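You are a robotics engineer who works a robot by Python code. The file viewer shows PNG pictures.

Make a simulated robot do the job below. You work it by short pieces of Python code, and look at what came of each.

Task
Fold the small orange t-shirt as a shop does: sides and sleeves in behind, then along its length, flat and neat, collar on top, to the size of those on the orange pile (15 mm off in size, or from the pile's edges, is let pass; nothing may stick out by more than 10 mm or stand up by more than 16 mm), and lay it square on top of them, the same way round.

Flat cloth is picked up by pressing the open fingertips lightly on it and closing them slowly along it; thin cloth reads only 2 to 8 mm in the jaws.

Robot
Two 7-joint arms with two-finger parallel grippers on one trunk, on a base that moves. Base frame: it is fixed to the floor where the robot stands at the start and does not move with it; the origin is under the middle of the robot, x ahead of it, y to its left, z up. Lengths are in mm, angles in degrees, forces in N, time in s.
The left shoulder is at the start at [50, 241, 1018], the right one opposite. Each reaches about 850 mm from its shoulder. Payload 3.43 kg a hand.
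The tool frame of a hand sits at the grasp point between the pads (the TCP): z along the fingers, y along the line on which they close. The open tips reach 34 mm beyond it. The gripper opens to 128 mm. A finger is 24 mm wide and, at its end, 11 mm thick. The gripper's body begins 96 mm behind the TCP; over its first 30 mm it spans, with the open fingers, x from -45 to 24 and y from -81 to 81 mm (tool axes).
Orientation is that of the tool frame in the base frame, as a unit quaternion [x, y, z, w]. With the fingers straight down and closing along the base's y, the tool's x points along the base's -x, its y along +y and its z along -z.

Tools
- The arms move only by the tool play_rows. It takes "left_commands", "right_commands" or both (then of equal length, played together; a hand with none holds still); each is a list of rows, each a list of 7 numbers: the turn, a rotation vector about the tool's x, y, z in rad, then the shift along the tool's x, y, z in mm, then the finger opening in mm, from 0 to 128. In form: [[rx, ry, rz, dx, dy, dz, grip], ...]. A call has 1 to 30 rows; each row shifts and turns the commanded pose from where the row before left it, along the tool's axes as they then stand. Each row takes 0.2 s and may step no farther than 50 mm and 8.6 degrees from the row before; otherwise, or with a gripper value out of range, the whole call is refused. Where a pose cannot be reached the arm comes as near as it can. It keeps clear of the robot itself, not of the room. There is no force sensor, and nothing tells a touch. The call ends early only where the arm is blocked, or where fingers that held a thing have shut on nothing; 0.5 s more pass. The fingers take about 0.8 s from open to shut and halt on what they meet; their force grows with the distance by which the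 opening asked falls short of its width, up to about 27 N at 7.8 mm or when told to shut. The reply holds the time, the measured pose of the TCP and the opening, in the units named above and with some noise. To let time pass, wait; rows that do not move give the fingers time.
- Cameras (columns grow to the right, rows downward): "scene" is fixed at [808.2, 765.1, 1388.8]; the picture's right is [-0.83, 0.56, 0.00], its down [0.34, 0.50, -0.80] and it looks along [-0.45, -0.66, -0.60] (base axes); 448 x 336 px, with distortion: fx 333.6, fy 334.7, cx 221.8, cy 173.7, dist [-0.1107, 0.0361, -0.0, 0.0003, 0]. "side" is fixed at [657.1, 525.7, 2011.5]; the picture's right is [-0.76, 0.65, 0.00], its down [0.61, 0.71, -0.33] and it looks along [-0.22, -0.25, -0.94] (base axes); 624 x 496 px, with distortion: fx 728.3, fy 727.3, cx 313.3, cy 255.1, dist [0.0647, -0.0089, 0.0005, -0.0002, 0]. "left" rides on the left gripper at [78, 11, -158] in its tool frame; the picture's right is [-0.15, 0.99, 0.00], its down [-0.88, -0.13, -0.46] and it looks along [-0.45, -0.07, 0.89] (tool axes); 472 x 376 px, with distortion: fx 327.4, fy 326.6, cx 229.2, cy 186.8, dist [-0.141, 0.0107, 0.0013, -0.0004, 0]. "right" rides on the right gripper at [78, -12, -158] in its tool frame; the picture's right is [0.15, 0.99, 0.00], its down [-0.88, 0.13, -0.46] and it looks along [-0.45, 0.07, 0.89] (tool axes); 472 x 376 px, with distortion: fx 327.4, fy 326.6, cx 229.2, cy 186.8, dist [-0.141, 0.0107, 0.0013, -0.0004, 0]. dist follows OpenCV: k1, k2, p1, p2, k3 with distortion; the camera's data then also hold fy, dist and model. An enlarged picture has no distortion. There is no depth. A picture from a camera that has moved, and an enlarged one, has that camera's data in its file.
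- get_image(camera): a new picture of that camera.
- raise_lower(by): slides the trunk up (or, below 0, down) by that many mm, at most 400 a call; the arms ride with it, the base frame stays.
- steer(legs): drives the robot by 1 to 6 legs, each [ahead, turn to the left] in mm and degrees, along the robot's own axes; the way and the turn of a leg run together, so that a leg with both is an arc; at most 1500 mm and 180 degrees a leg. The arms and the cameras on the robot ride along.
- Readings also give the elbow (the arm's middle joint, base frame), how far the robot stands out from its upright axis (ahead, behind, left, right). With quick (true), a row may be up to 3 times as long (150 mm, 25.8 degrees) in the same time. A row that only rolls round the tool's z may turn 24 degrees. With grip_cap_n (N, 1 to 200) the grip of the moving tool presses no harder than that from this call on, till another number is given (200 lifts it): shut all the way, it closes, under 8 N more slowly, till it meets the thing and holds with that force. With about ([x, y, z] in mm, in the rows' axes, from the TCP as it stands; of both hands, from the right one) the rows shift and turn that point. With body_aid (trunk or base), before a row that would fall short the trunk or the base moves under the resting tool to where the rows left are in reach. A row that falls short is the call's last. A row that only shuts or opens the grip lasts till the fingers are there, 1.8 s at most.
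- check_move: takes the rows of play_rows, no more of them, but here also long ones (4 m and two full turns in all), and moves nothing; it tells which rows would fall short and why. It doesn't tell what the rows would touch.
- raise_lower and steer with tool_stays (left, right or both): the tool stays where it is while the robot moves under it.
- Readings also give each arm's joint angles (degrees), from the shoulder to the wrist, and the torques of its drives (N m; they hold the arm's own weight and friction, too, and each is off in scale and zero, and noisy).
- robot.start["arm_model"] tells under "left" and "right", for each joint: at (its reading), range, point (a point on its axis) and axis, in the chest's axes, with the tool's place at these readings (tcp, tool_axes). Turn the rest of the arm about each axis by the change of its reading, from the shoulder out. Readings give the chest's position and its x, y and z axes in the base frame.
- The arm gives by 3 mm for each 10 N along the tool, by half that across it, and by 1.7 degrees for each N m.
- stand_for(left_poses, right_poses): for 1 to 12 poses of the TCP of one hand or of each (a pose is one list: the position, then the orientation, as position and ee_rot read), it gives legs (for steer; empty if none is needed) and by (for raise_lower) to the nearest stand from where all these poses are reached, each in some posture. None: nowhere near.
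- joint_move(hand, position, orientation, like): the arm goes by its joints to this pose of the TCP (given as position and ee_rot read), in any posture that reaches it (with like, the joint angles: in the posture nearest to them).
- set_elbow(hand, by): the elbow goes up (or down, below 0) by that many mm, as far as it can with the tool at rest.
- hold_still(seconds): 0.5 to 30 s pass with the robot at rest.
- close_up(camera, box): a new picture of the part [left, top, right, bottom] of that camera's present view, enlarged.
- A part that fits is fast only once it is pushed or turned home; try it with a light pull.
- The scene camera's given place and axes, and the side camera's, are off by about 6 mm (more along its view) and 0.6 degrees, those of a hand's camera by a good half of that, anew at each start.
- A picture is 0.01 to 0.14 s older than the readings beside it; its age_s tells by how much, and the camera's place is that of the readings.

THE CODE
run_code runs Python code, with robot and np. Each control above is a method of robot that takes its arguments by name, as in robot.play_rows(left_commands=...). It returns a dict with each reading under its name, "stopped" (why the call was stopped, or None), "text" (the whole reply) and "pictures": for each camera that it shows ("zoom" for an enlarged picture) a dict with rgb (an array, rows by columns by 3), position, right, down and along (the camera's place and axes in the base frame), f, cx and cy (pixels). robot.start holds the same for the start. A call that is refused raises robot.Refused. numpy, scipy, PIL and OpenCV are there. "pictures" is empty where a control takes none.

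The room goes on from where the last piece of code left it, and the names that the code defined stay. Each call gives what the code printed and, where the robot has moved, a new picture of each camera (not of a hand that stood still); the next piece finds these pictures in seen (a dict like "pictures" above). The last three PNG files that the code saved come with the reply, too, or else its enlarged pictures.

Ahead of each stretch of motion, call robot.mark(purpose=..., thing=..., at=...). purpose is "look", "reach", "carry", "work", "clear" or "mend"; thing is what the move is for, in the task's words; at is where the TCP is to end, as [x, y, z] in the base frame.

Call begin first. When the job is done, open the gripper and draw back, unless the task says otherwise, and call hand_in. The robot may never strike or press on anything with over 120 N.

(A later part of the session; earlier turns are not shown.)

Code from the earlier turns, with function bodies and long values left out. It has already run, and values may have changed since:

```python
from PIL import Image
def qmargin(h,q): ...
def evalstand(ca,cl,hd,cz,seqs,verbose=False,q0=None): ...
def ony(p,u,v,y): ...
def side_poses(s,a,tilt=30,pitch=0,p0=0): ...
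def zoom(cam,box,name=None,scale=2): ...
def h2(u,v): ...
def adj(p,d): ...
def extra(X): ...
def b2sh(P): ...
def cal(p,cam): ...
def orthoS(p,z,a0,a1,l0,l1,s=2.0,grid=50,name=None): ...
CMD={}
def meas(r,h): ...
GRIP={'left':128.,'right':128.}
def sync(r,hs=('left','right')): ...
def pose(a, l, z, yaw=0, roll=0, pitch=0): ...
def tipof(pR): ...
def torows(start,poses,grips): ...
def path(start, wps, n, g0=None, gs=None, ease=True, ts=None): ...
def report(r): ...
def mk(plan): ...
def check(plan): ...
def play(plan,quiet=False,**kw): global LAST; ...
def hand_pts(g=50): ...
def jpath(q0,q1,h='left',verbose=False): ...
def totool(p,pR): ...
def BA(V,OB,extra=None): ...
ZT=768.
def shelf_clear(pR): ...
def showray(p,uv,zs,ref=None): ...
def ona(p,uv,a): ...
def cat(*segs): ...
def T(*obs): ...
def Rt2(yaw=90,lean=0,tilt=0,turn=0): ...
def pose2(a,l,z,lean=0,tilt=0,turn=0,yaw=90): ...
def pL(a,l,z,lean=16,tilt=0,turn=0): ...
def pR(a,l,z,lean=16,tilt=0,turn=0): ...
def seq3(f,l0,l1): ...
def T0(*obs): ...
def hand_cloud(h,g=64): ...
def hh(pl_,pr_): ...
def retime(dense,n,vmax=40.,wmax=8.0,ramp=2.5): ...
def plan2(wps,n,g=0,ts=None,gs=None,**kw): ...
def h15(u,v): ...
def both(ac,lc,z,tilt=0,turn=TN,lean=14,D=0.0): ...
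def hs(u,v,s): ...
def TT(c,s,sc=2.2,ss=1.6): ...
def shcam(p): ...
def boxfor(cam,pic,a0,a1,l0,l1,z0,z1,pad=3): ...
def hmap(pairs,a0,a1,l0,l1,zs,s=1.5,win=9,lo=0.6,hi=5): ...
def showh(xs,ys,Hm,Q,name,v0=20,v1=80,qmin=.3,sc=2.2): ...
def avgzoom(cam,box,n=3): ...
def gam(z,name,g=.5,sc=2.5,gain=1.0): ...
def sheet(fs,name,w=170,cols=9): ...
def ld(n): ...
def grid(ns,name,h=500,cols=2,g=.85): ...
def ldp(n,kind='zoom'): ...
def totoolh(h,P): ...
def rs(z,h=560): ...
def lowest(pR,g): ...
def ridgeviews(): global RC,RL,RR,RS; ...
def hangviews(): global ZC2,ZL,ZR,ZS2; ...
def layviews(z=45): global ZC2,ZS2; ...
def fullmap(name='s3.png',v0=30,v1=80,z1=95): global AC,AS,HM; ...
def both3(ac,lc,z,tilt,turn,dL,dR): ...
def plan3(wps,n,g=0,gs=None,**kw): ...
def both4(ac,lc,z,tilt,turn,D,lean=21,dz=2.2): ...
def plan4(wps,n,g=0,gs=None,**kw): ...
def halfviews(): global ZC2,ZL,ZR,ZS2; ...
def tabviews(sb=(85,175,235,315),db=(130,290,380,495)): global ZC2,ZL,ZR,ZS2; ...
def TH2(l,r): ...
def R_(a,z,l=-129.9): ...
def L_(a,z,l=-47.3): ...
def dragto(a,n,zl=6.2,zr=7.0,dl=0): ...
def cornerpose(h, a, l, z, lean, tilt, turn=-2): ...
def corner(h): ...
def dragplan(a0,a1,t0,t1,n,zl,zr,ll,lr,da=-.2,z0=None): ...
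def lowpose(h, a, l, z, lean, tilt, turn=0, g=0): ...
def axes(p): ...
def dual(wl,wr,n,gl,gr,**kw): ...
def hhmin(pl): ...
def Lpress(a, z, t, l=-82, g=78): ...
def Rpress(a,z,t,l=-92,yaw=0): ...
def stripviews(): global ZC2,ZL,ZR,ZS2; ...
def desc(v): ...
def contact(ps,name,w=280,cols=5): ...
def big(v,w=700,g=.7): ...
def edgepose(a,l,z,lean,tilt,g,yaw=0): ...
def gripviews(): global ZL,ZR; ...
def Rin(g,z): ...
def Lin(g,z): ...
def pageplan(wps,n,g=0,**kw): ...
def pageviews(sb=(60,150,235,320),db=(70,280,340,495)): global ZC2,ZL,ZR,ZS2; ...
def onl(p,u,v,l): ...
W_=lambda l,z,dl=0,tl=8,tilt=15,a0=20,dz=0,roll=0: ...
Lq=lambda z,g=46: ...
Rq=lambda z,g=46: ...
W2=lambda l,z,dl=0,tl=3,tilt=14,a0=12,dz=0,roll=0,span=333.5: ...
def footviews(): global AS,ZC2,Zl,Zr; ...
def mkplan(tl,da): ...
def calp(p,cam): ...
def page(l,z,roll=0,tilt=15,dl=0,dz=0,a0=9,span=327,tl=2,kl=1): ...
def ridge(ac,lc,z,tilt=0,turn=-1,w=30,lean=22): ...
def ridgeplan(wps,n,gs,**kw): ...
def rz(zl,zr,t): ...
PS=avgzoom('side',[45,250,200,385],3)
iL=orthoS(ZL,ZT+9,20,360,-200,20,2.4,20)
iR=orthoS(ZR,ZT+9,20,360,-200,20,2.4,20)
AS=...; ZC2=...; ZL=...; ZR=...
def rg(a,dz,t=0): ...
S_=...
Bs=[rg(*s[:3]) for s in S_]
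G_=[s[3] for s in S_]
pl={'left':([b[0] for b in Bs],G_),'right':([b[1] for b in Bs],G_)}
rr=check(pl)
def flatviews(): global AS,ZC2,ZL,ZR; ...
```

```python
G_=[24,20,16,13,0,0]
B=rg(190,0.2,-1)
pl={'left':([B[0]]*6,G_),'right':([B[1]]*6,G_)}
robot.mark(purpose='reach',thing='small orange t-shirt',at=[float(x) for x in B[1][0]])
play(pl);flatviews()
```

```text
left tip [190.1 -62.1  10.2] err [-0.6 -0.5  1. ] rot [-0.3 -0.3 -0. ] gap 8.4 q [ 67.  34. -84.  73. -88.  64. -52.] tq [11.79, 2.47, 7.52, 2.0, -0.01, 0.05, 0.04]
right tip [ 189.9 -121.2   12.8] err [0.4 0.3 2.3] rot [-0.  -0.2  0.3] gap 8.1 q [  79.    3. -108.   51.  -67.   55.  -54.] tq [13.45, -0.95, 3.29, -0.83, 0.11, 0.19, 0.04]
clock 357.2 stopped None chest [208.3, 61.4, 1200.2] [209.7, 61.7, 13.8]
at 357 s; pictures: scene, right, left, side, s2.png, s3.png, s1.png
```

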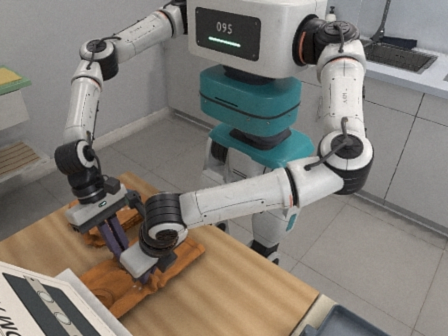

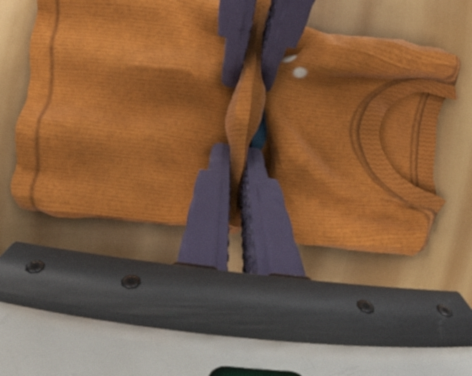

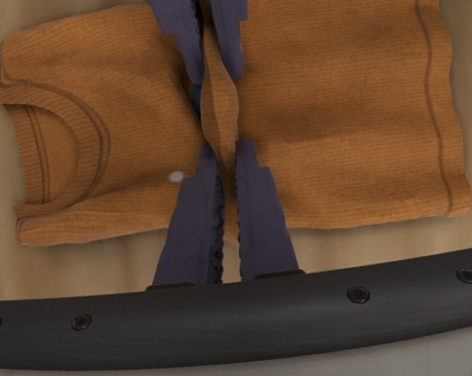

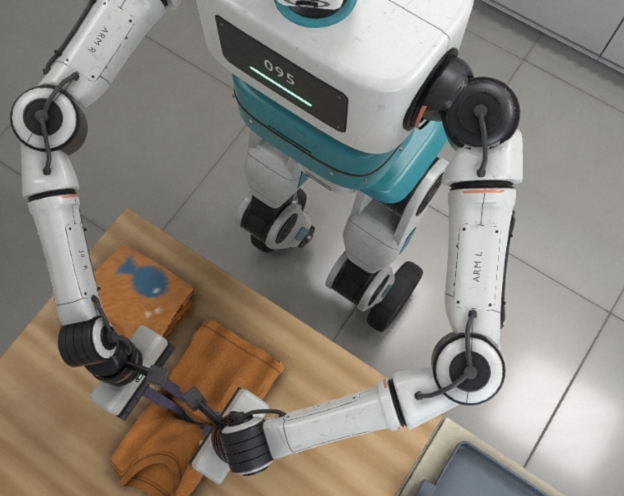

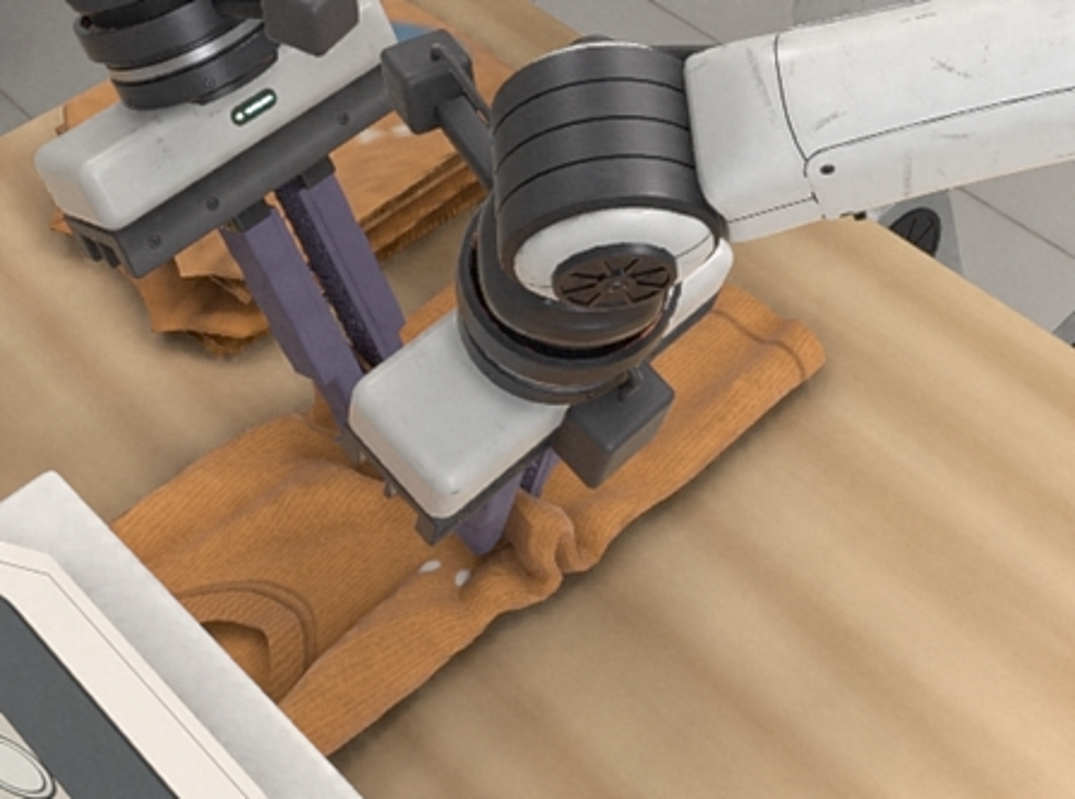

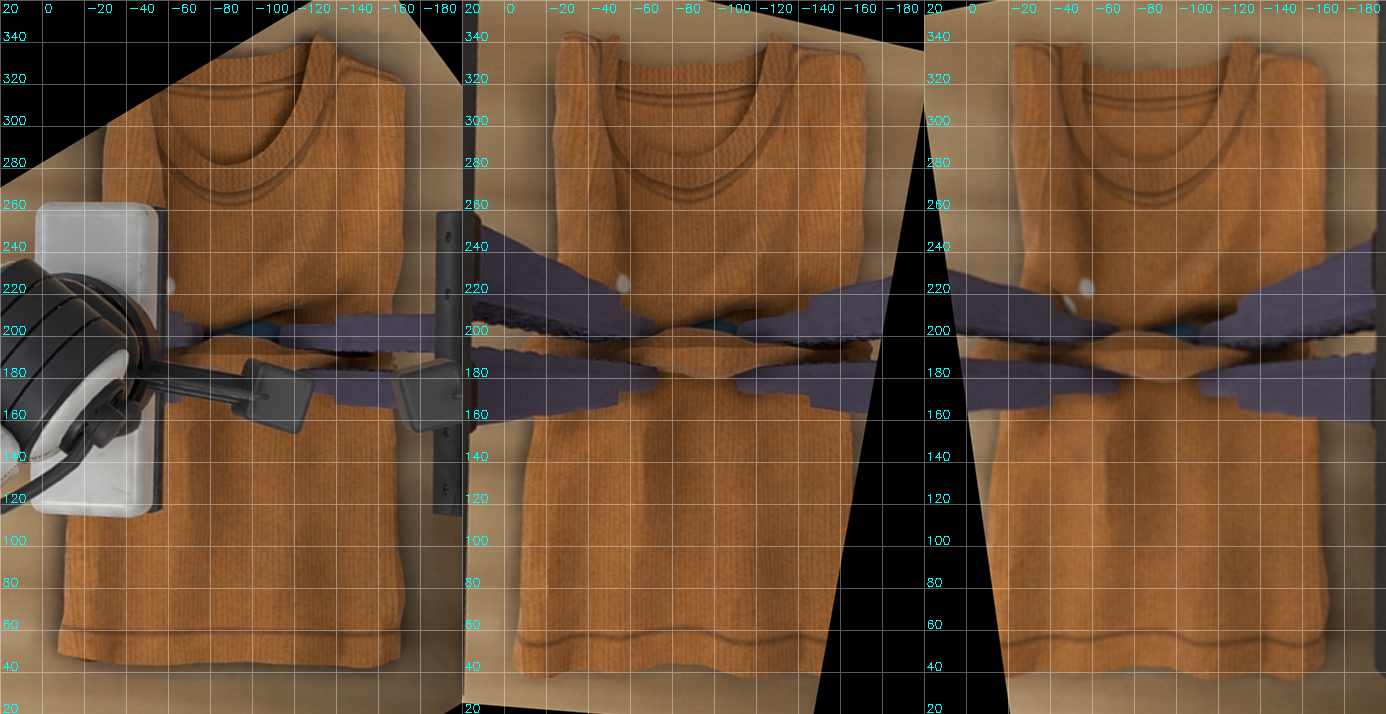

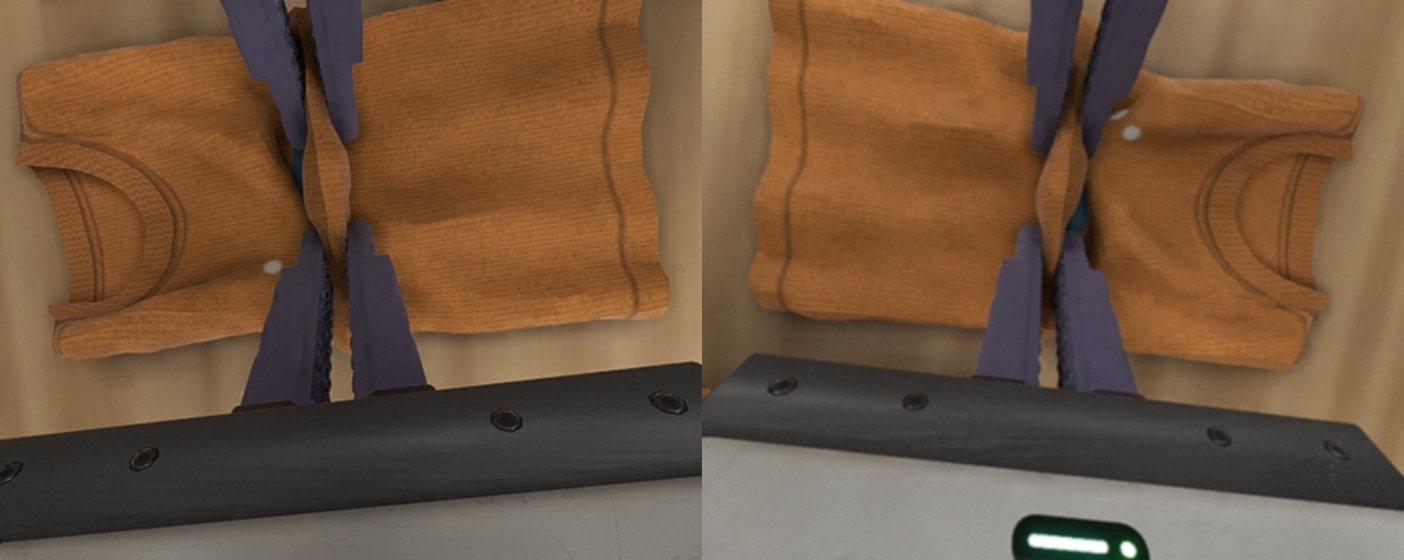

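```python
pl=ridgeplan([(190,-91.5,50,0,-1),(192,-92,120,0,-1),(205,-104,176,2,-1),(250,-190,192,5,-1.4),(276,-296,186,8,-1.8)],26,[0]*5)
rr=check(pl);print(hhmin(pl),min(shelf_clear(p) for p in pl['left'][0]))
if 'every row is in reach' in rr['text'] and hhmin(pl)>=24:
    robot.mark(purpose='carry',thing='small orange t-shirt',at=[float(x) for x in pl['right'][0][-1][0]])
    play(pl);pageviews((10,150,150,280),(20,260,240,460))
```

```text
left_commands 26 max step 17.1 0.9
right_commands 26 max step 17.0 0.8
every row is in reach
36 83.8702994137551
left tip [ 276.5 -266.4  184.2] err [-0.2 -0.4 -1.7] rot [0.1 0.4 0. ] gap 8.2 q [ 87.  -4. -80.  37. -89.  73. -50.] tq [16.65, 0.93, 6.42, 2.17, 0.05, -0.45, 0.05]
right tip [ 274.3 -326.2  184.4] err [-0.8 -0.1 -1.6] rot [-0.1 -0.1  0. ] gap 8.0 q [  95.   26. -100.   54.  -64.   70.  -70.] tq [18.15, -0.01, 5.24, -1.28, 0.19, -0.27, 0.05]
clock 362.8 stopped None chest [209.0, 61.6, 1200.2] [209.6, 61.7, 13.8]
at 364 s; pictures: scene, right, left, side, s1.png, s2.png, s3.png
```

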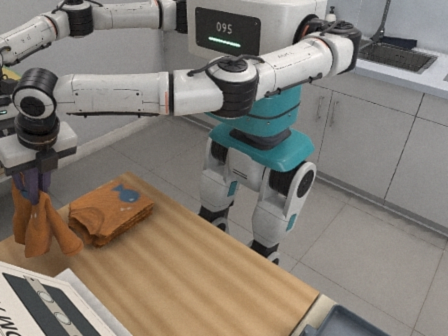

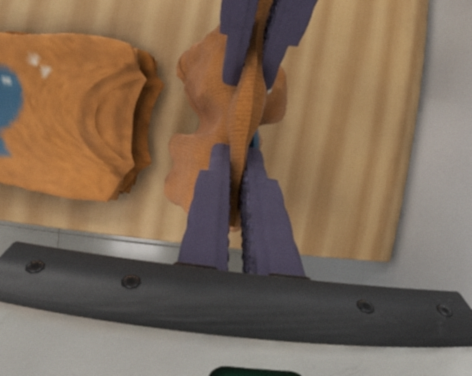

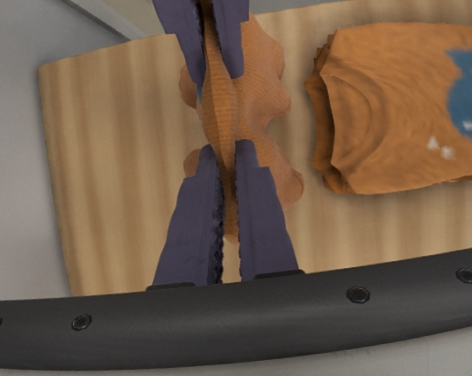

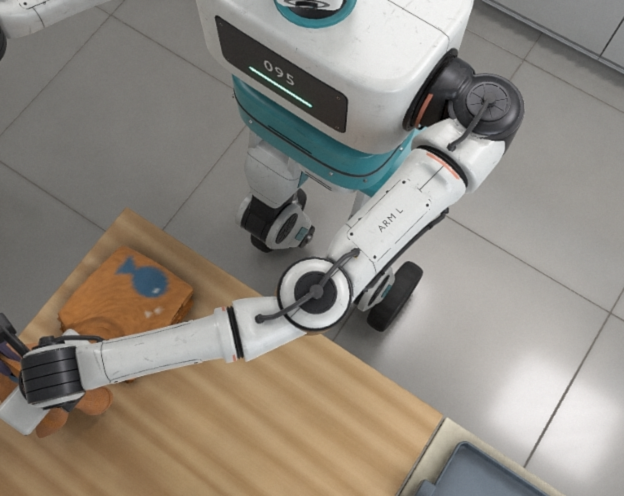

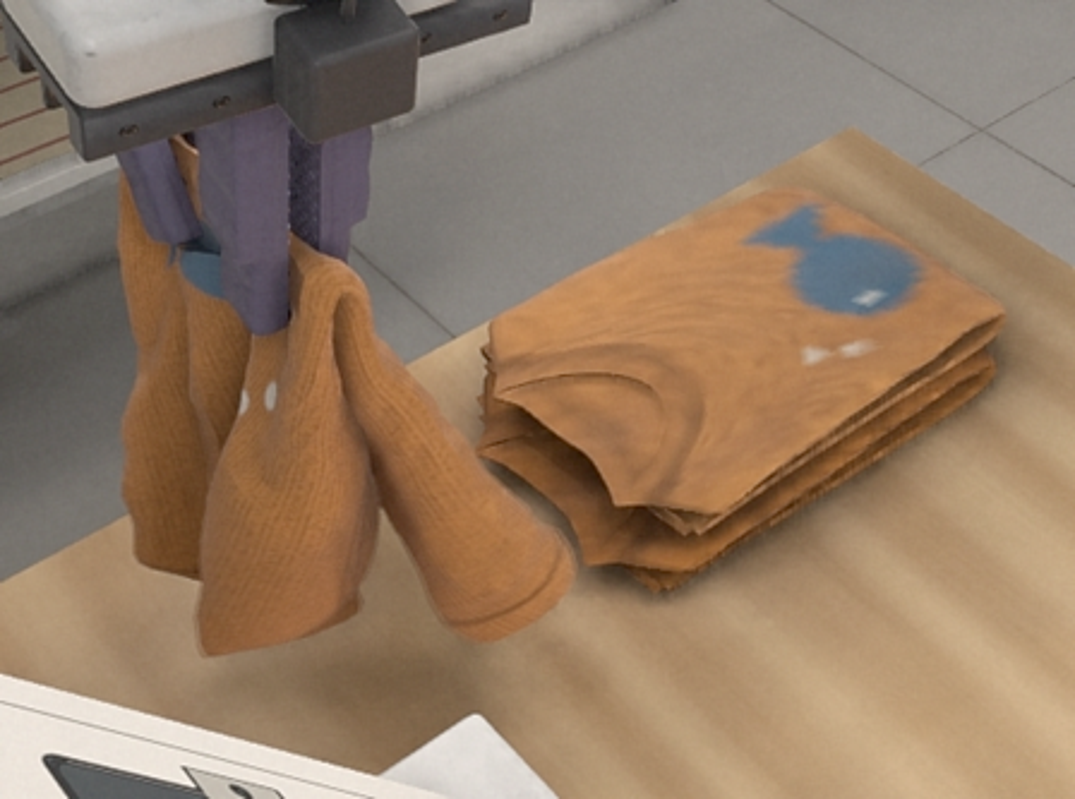

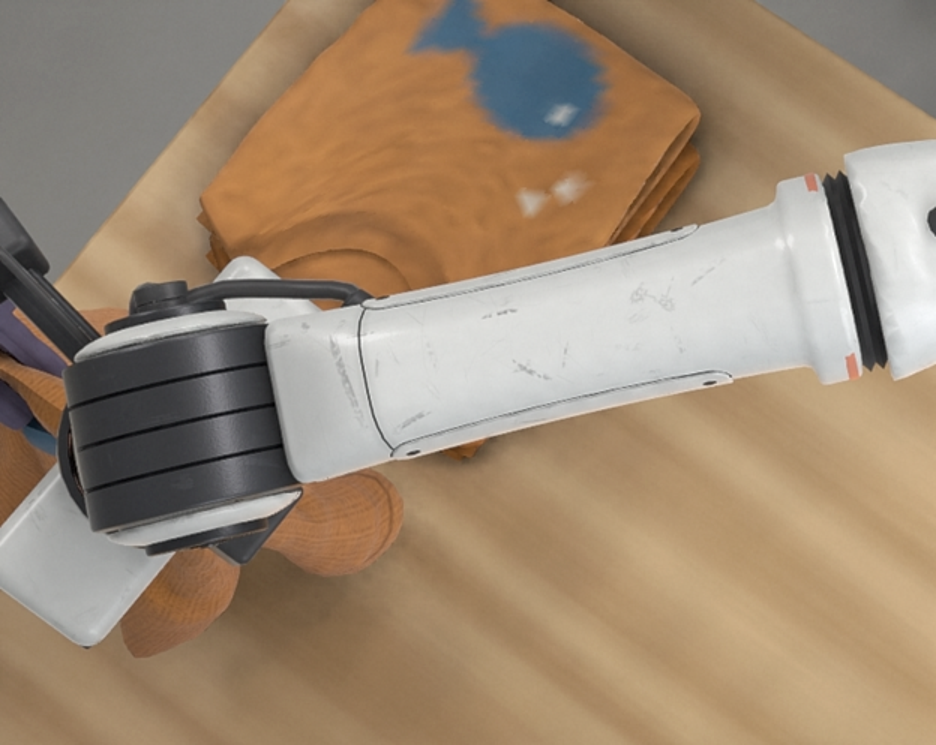

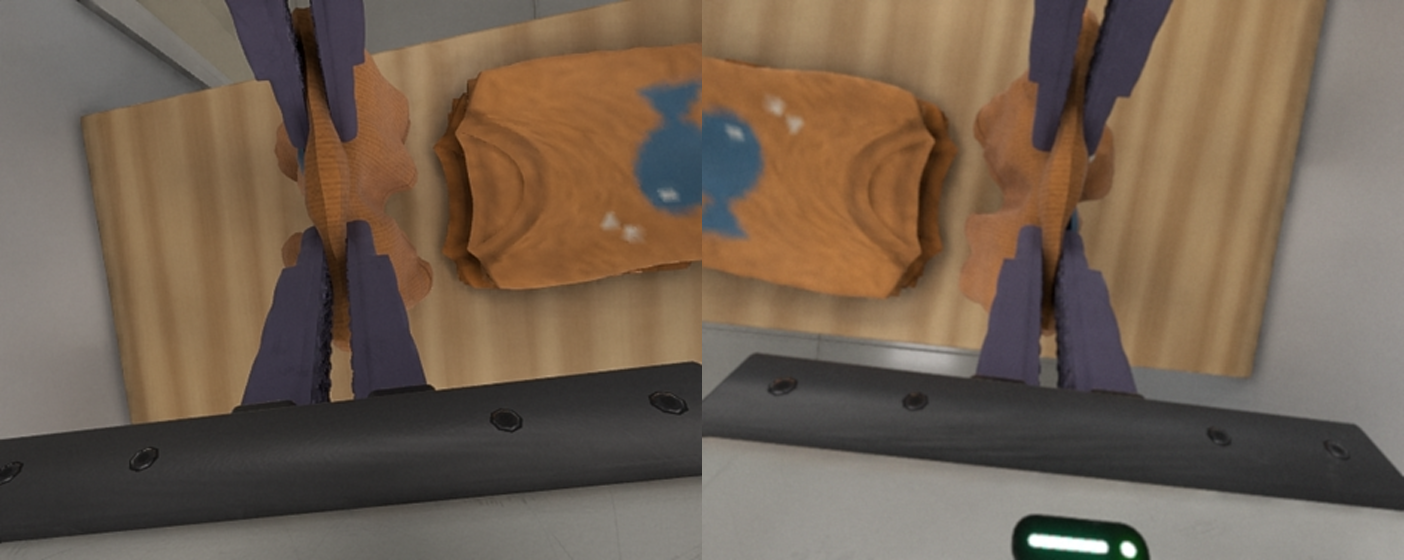

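```python
A1=avgzoom('scene',(5,165,105,270),3);gam(A1,'s1.png',.75,2.2,1.15)
A2=avgzoom('left',(150,0,330,250),3);A3=avgzoom('right',(140,0,320,250),3)
Image.fromarray(np.hstack([rs(A2),rs(A3)])).save('s2.png')
for n_,c,s in [('shoulder lobe tip',(203,655),(133,657)),('hem near',(572,565),(402,505)),('hem low',(480,640),(345,575))]:print(n_,TT(c,s,2.4,1.5))
k=702/472
print(TH2((430,270),(977,120)),TH2((415,170),(968,222)),TH2((285,245),(1112,150)))
Image.fromarray(np.hstack([orthoS(p,ZT+50,180,360,-420,-180,2.8,20) for p in(ZL,ZR)])).save('s3.png')
```

```text
shoulder lobe tip (array([ 345.9, -274.1,   56.7]), array([0.5, 0.5]))
hem near (array([ 235.6, -217.4,   46. ]), array([0.2, 0.2]))
hem low (array([ 273.5, -225.3,   32.3]), array([0., 0.]))
(array([ 232.3, -236.3,   63.8]), array([1.2, 1.2])) (array([ 232.3, -313.6,   53.7]), array([0.8, 0.8])) (array([ 304.2, -270.7,  178. ]), array([1.7, 1.7]))
at 364 s; pictures: s1.png, s2.png, s3.png
```

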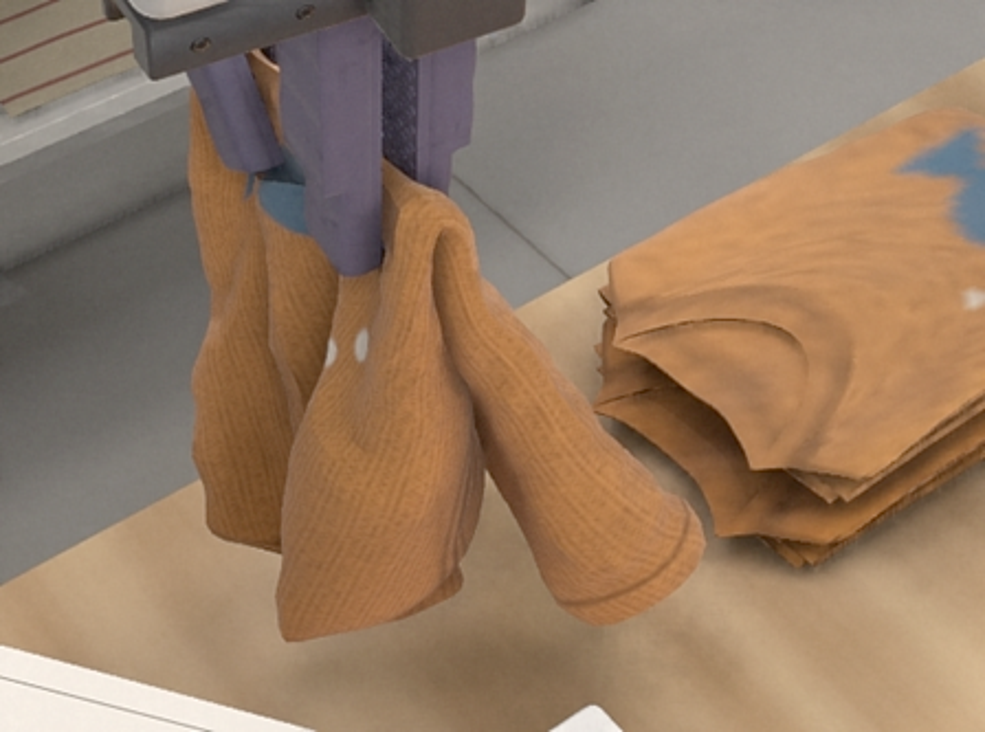

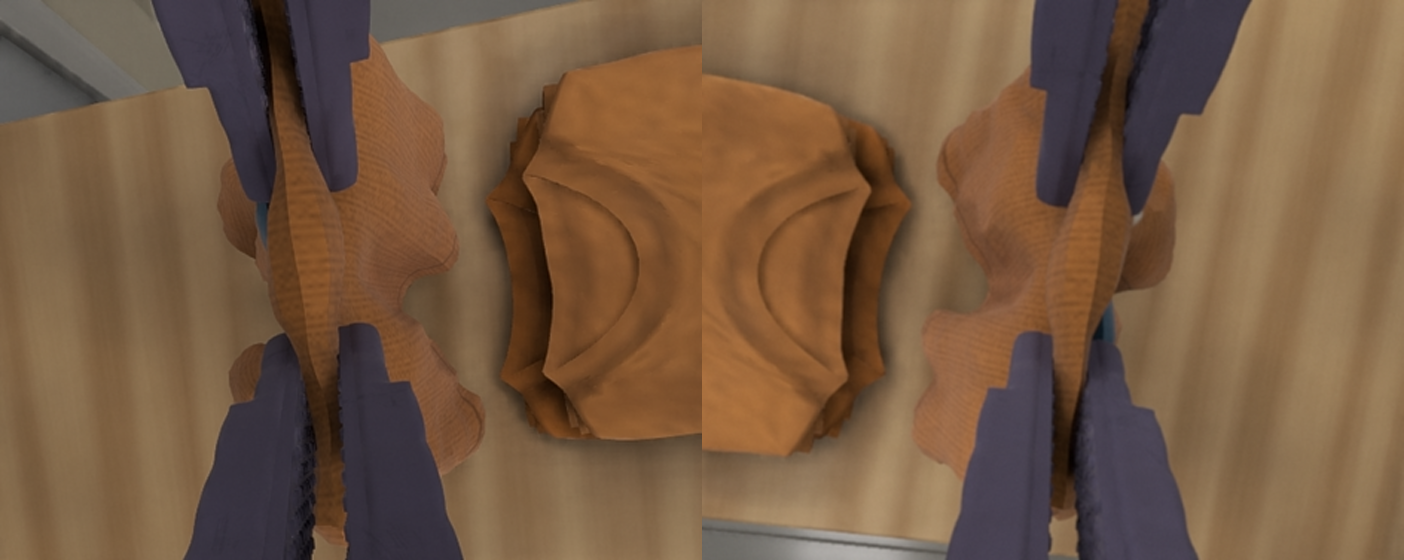

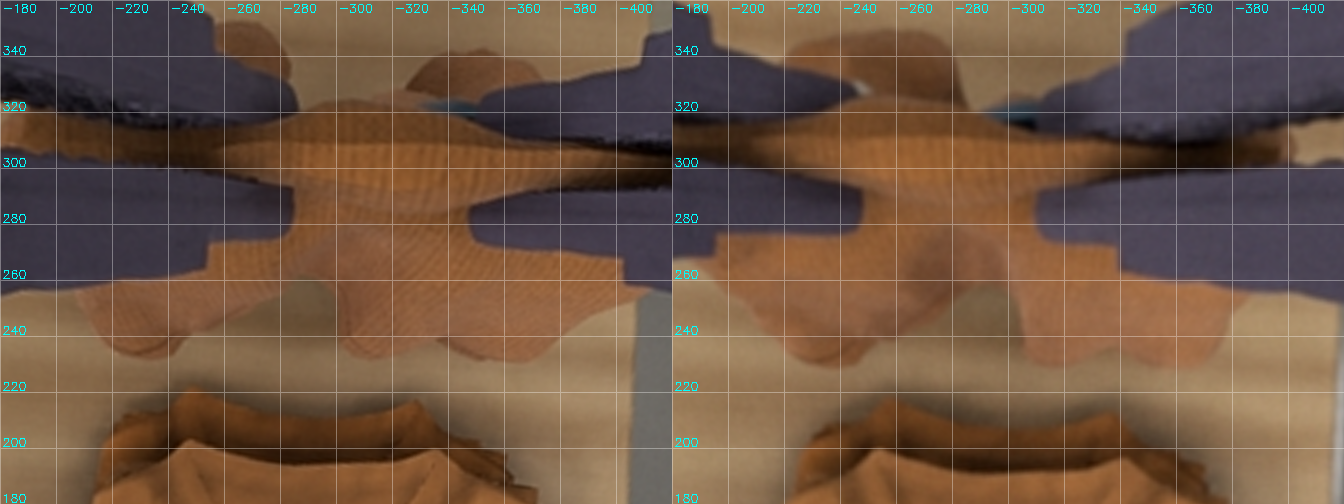

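```python
import inspect
print(GRIP)
for h in ['left','right']:
    print(h, tipof(CMD[h]))
```

```text
{'left': 0.0, 'right': 0.0}
left [ 276.94 -266.01  186.  ]
right [ 275.06 -325.99  186.  ]
at 364 s; pictures: none, as the robot has not moved
```

```python
hangviews()
```

```text
at 364 s; pictures: s1.png, s2.png, s3.png
```

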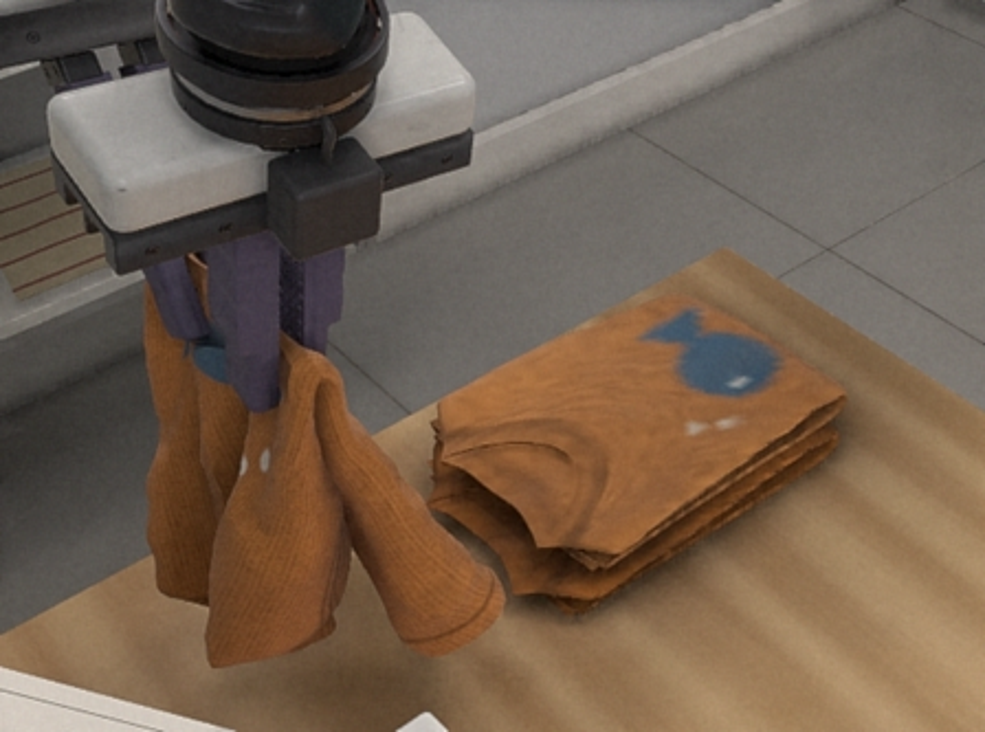

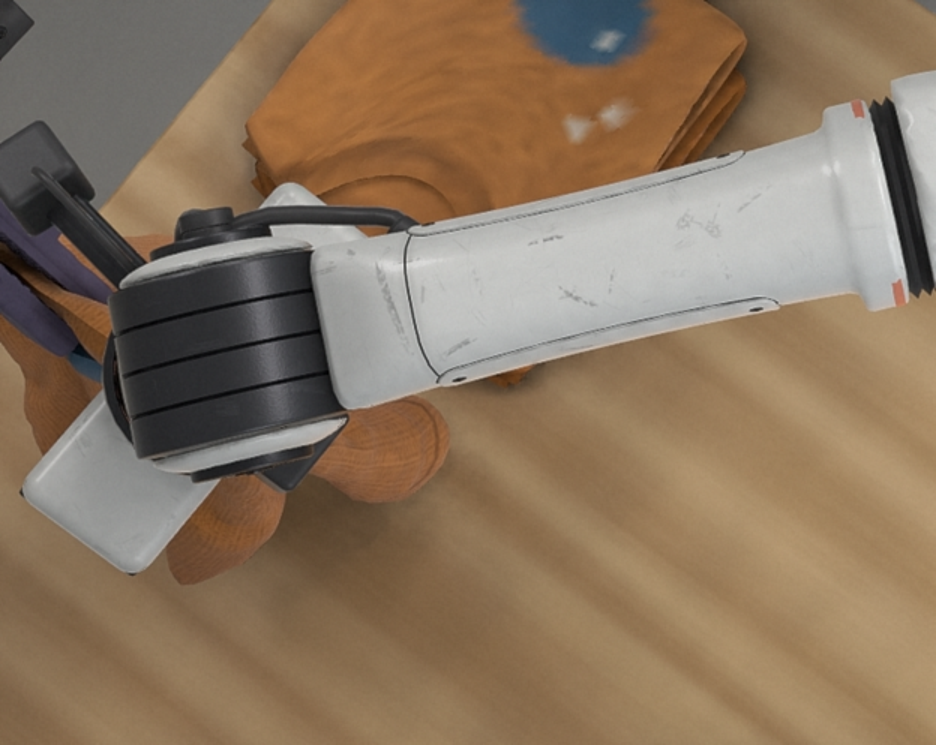

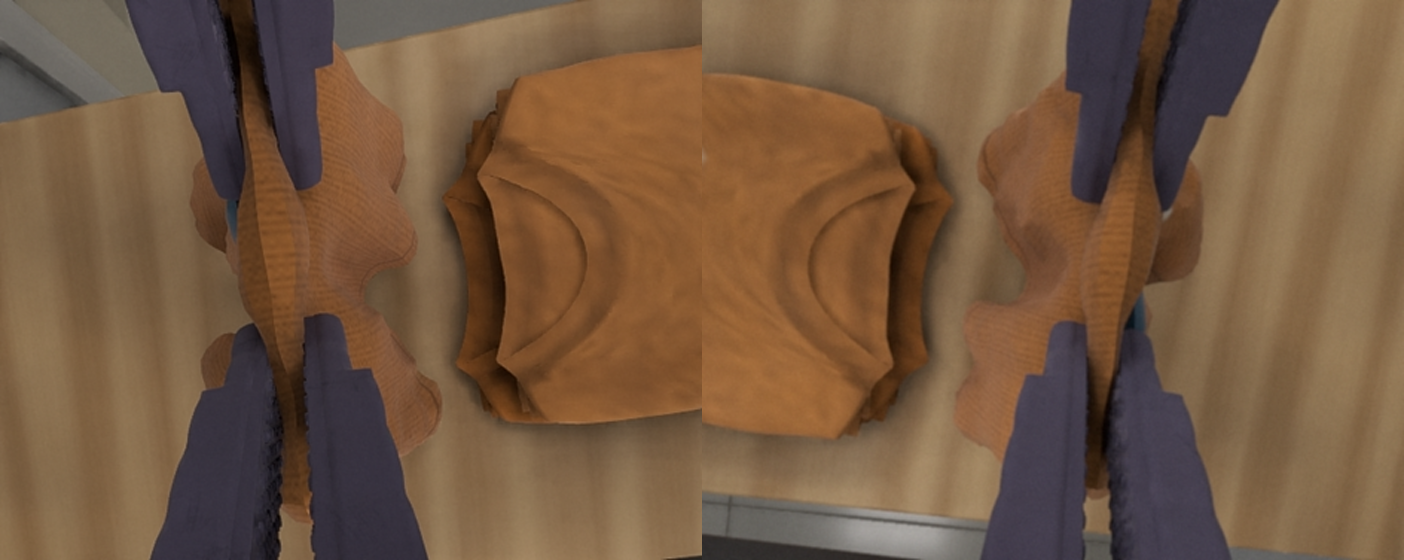

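```python
W1=[(274,-296,160,8,-1.8),(256,-296,150,9,-1.8),(215,-296,147,11,-1.8),(172,-295.5,139,14,-1.8),(140,-294.5,125,18,-1.8)]
W2=[(110,-293,103,22,-1.8),(88,-291,82,26,-1.8),(71,-289.5,66,29,-1.8),(60,-289.5,57,31,-1.8)]
pl=ridgeplan(W1+W2,24,[0]*9)
r=check(pl);print(hhmin(pl))
for t in (35,40,45):
    pl2=ridgeplan(W1+W2[:-2]+[(71,-289.5,66,t-4,-1.8),(60,-289.5,57,t,-1.8)],24,[0]*9)
    print(t);r=check(pl2);print(hhmin(pl2))
```

```text
left_commands 24 max step 14.1 1.7
right_commands 24 max step 14.1 1.7
every row is in reach
36
35
left_commands 24 max step 14.5 2.7
right_commands 24 max step 14.5 2.7
every row is in reach
36
40
left_commands 24 max step 15.5 3.0
right_commands 24 max step 15.5 3.0
every row is in reach
36
45
left_commands 24 max step 16.8 3.3
right_commands 24 max step 16.8 3.3
every row is in reach
36
at 364 s; pictures: scene, side
```

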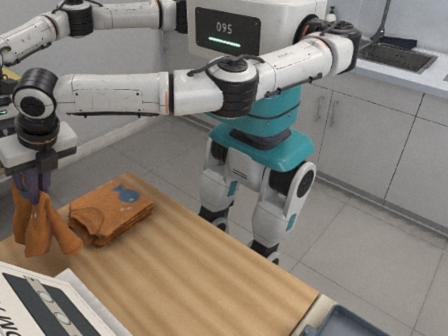

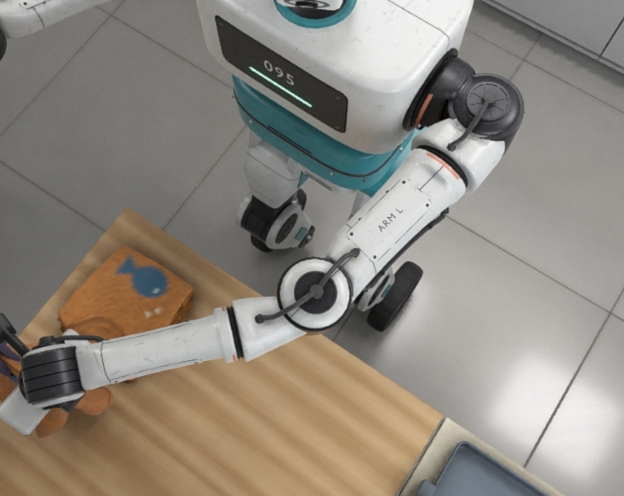

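```python
pl=ridgeplan(W1,16,[0]*5)
r=check(pl)
if 'every row is in reach' in r['text']:
    robot.mark(purpose='carry',thing='small orange t-shirt',at=list(map(float,pl['left'][0][-1][0])))
    play(pl)
    ZC2=cal(zoom('scene',[20,140,170,275],'s1.png',2.2),'scene')
    ZS2=cal(zoom('side',[10,250,210,450],'s2.png',1.5),'side')
    ZL=cal(zoom('left',[100,0,380,280]),'left');ZR=cal(zoom('right',[90,0,370,280]),'right')
    Image.fromarray(np.hstack([rs(ZL),rs(ZR)])).save('s3.png')
```

```text
left_commands 16 max step 13.6 1.2
right_commands 16 max step 13.6 1.2
every row is in reach
left tip [ 140.7 -264.3  123.2] err [-0.4  0.1 -1.8] rot [ 0.1 -0.2  0.2] gap 8.2 q [  82.   16.  -93.   95. -114.   62.   -6.] tq [12.67, 0.64, 10.35, 1.79, -0.33, -0.57, 0.03]
right tip [ 138.8 -324.1  124. ] err [-0.2  0.2 -1.1] rot [0.3 0.1 0.2] gap 7.9 q [  99.   51. -114.  108.  -90.   44.  -41.] tq [12.06, -0.88, 6.44, -1.1, 0.07, -0.3, -0.04]
clock 367.5 stopped None chest [209.1, 61.8, 1200.2] [209.6, 61.7, 13.8]
at 369 s; pictures: scene, right, left, side, s1.png, s2.png, s3.png
```

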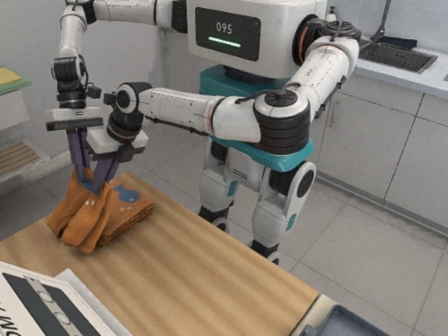

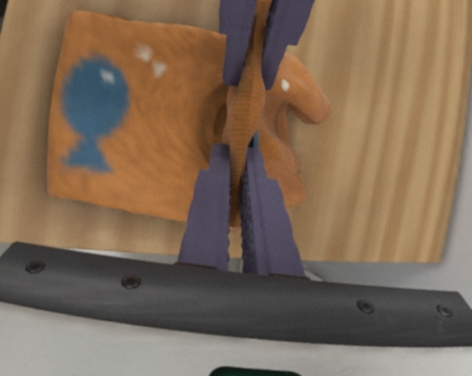

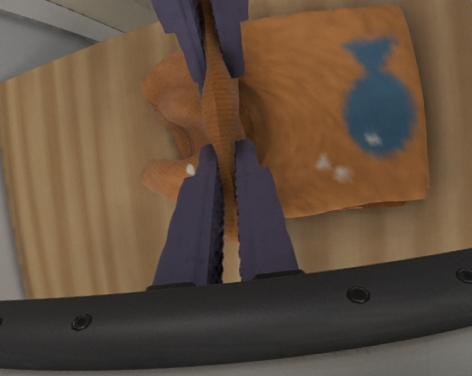

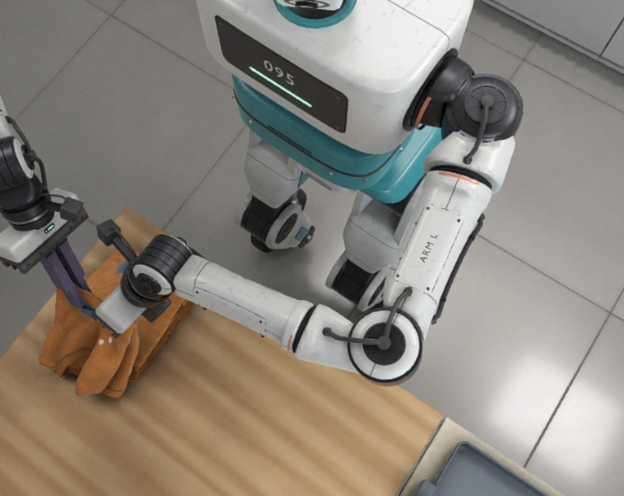

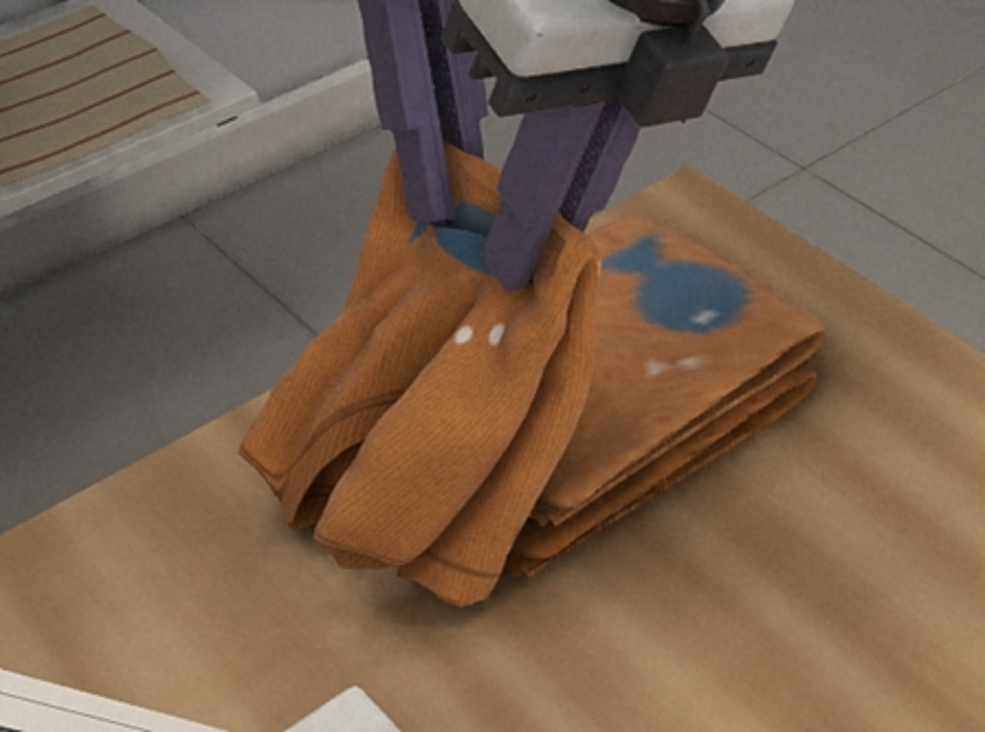

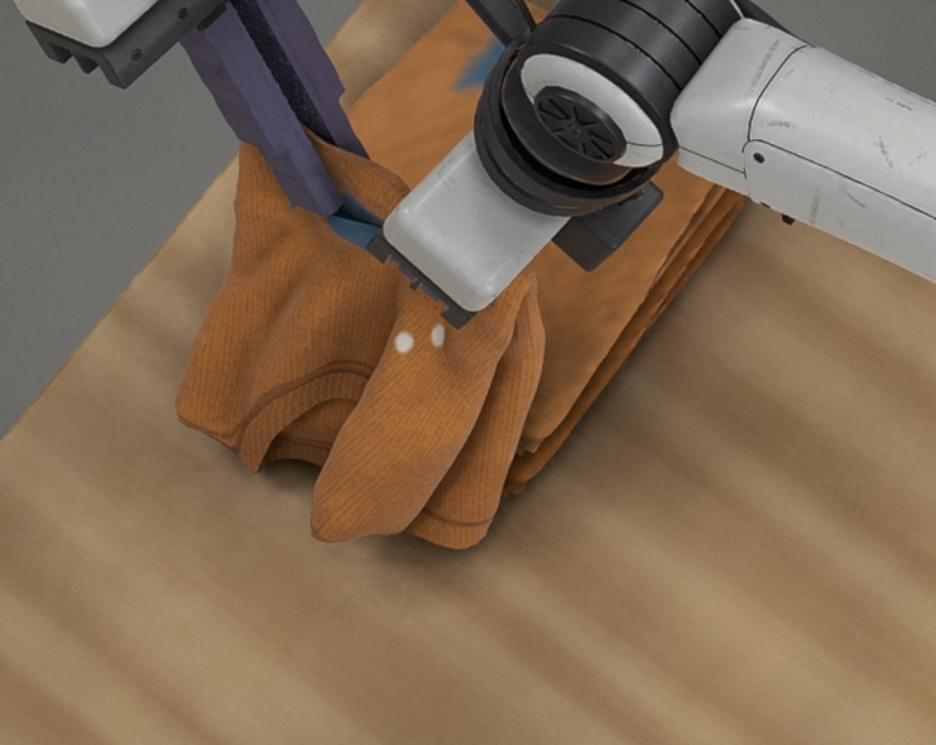

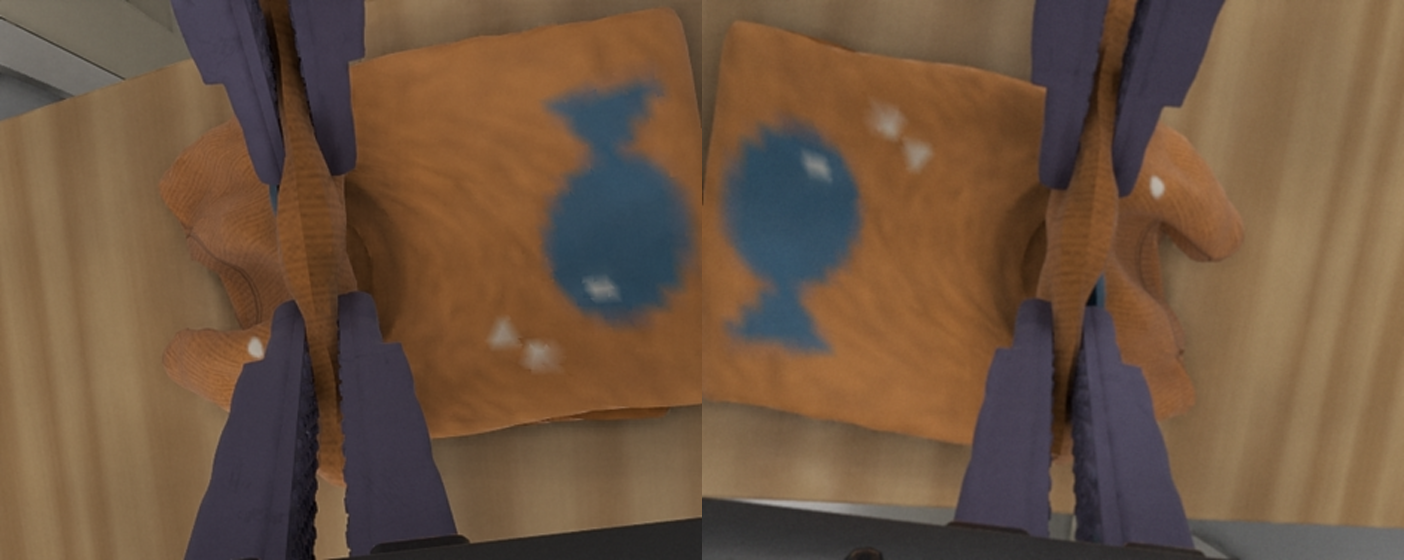

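```python
W2=[(112,-293,104,22,-1.8),(90,-291,83,27,-1.8),(73,-290,68,31,-1.8),(64,-289.5,60,34,-1.8)]
pl=ridgeplan(W2,10,[0]*4)
r=check(pl)
if 'every row is in reach' in r['text']:
    robot.mark(purpose='carry',thing='small orange t-shirt',at=list(map(float,pl['left'][0][-1][0])))
    play(pl)
    layviews(50)
```

```text
left_commands 10 max step 15.9 2.4
right_commands 10 max step 15.9 2.4
every row is in reach
left tip [  64.5 -259.4   58.3] err [-0.4  0.  -1.6] rot [0.2 0.1 0.1] gap 8.1 q [  71.   14. -105.  114. -155.   71.   21.] tq [10.55, -0.87, 9.4, 3.03, -0.47, -0.18, -0.04]
right tip [  63.3 -319.3   58.5] err [ 0.2  0.2 -1.5] rot [ 0.1  0.  -0. ] gap 7.9 q [  77.   63. -114.  129. -154.   39.   -4.] tq [8.74, 0.52, 4.94, 1.72, -0.26, -0.08, -0.04]
clock 376.2 stopped None chest [209.0, 61.8, 1200.2] [209.6, 61.7, 13.8]
at 378 s; pictures: scene, right, left, side, s1.png, s2.png, s3.png
```

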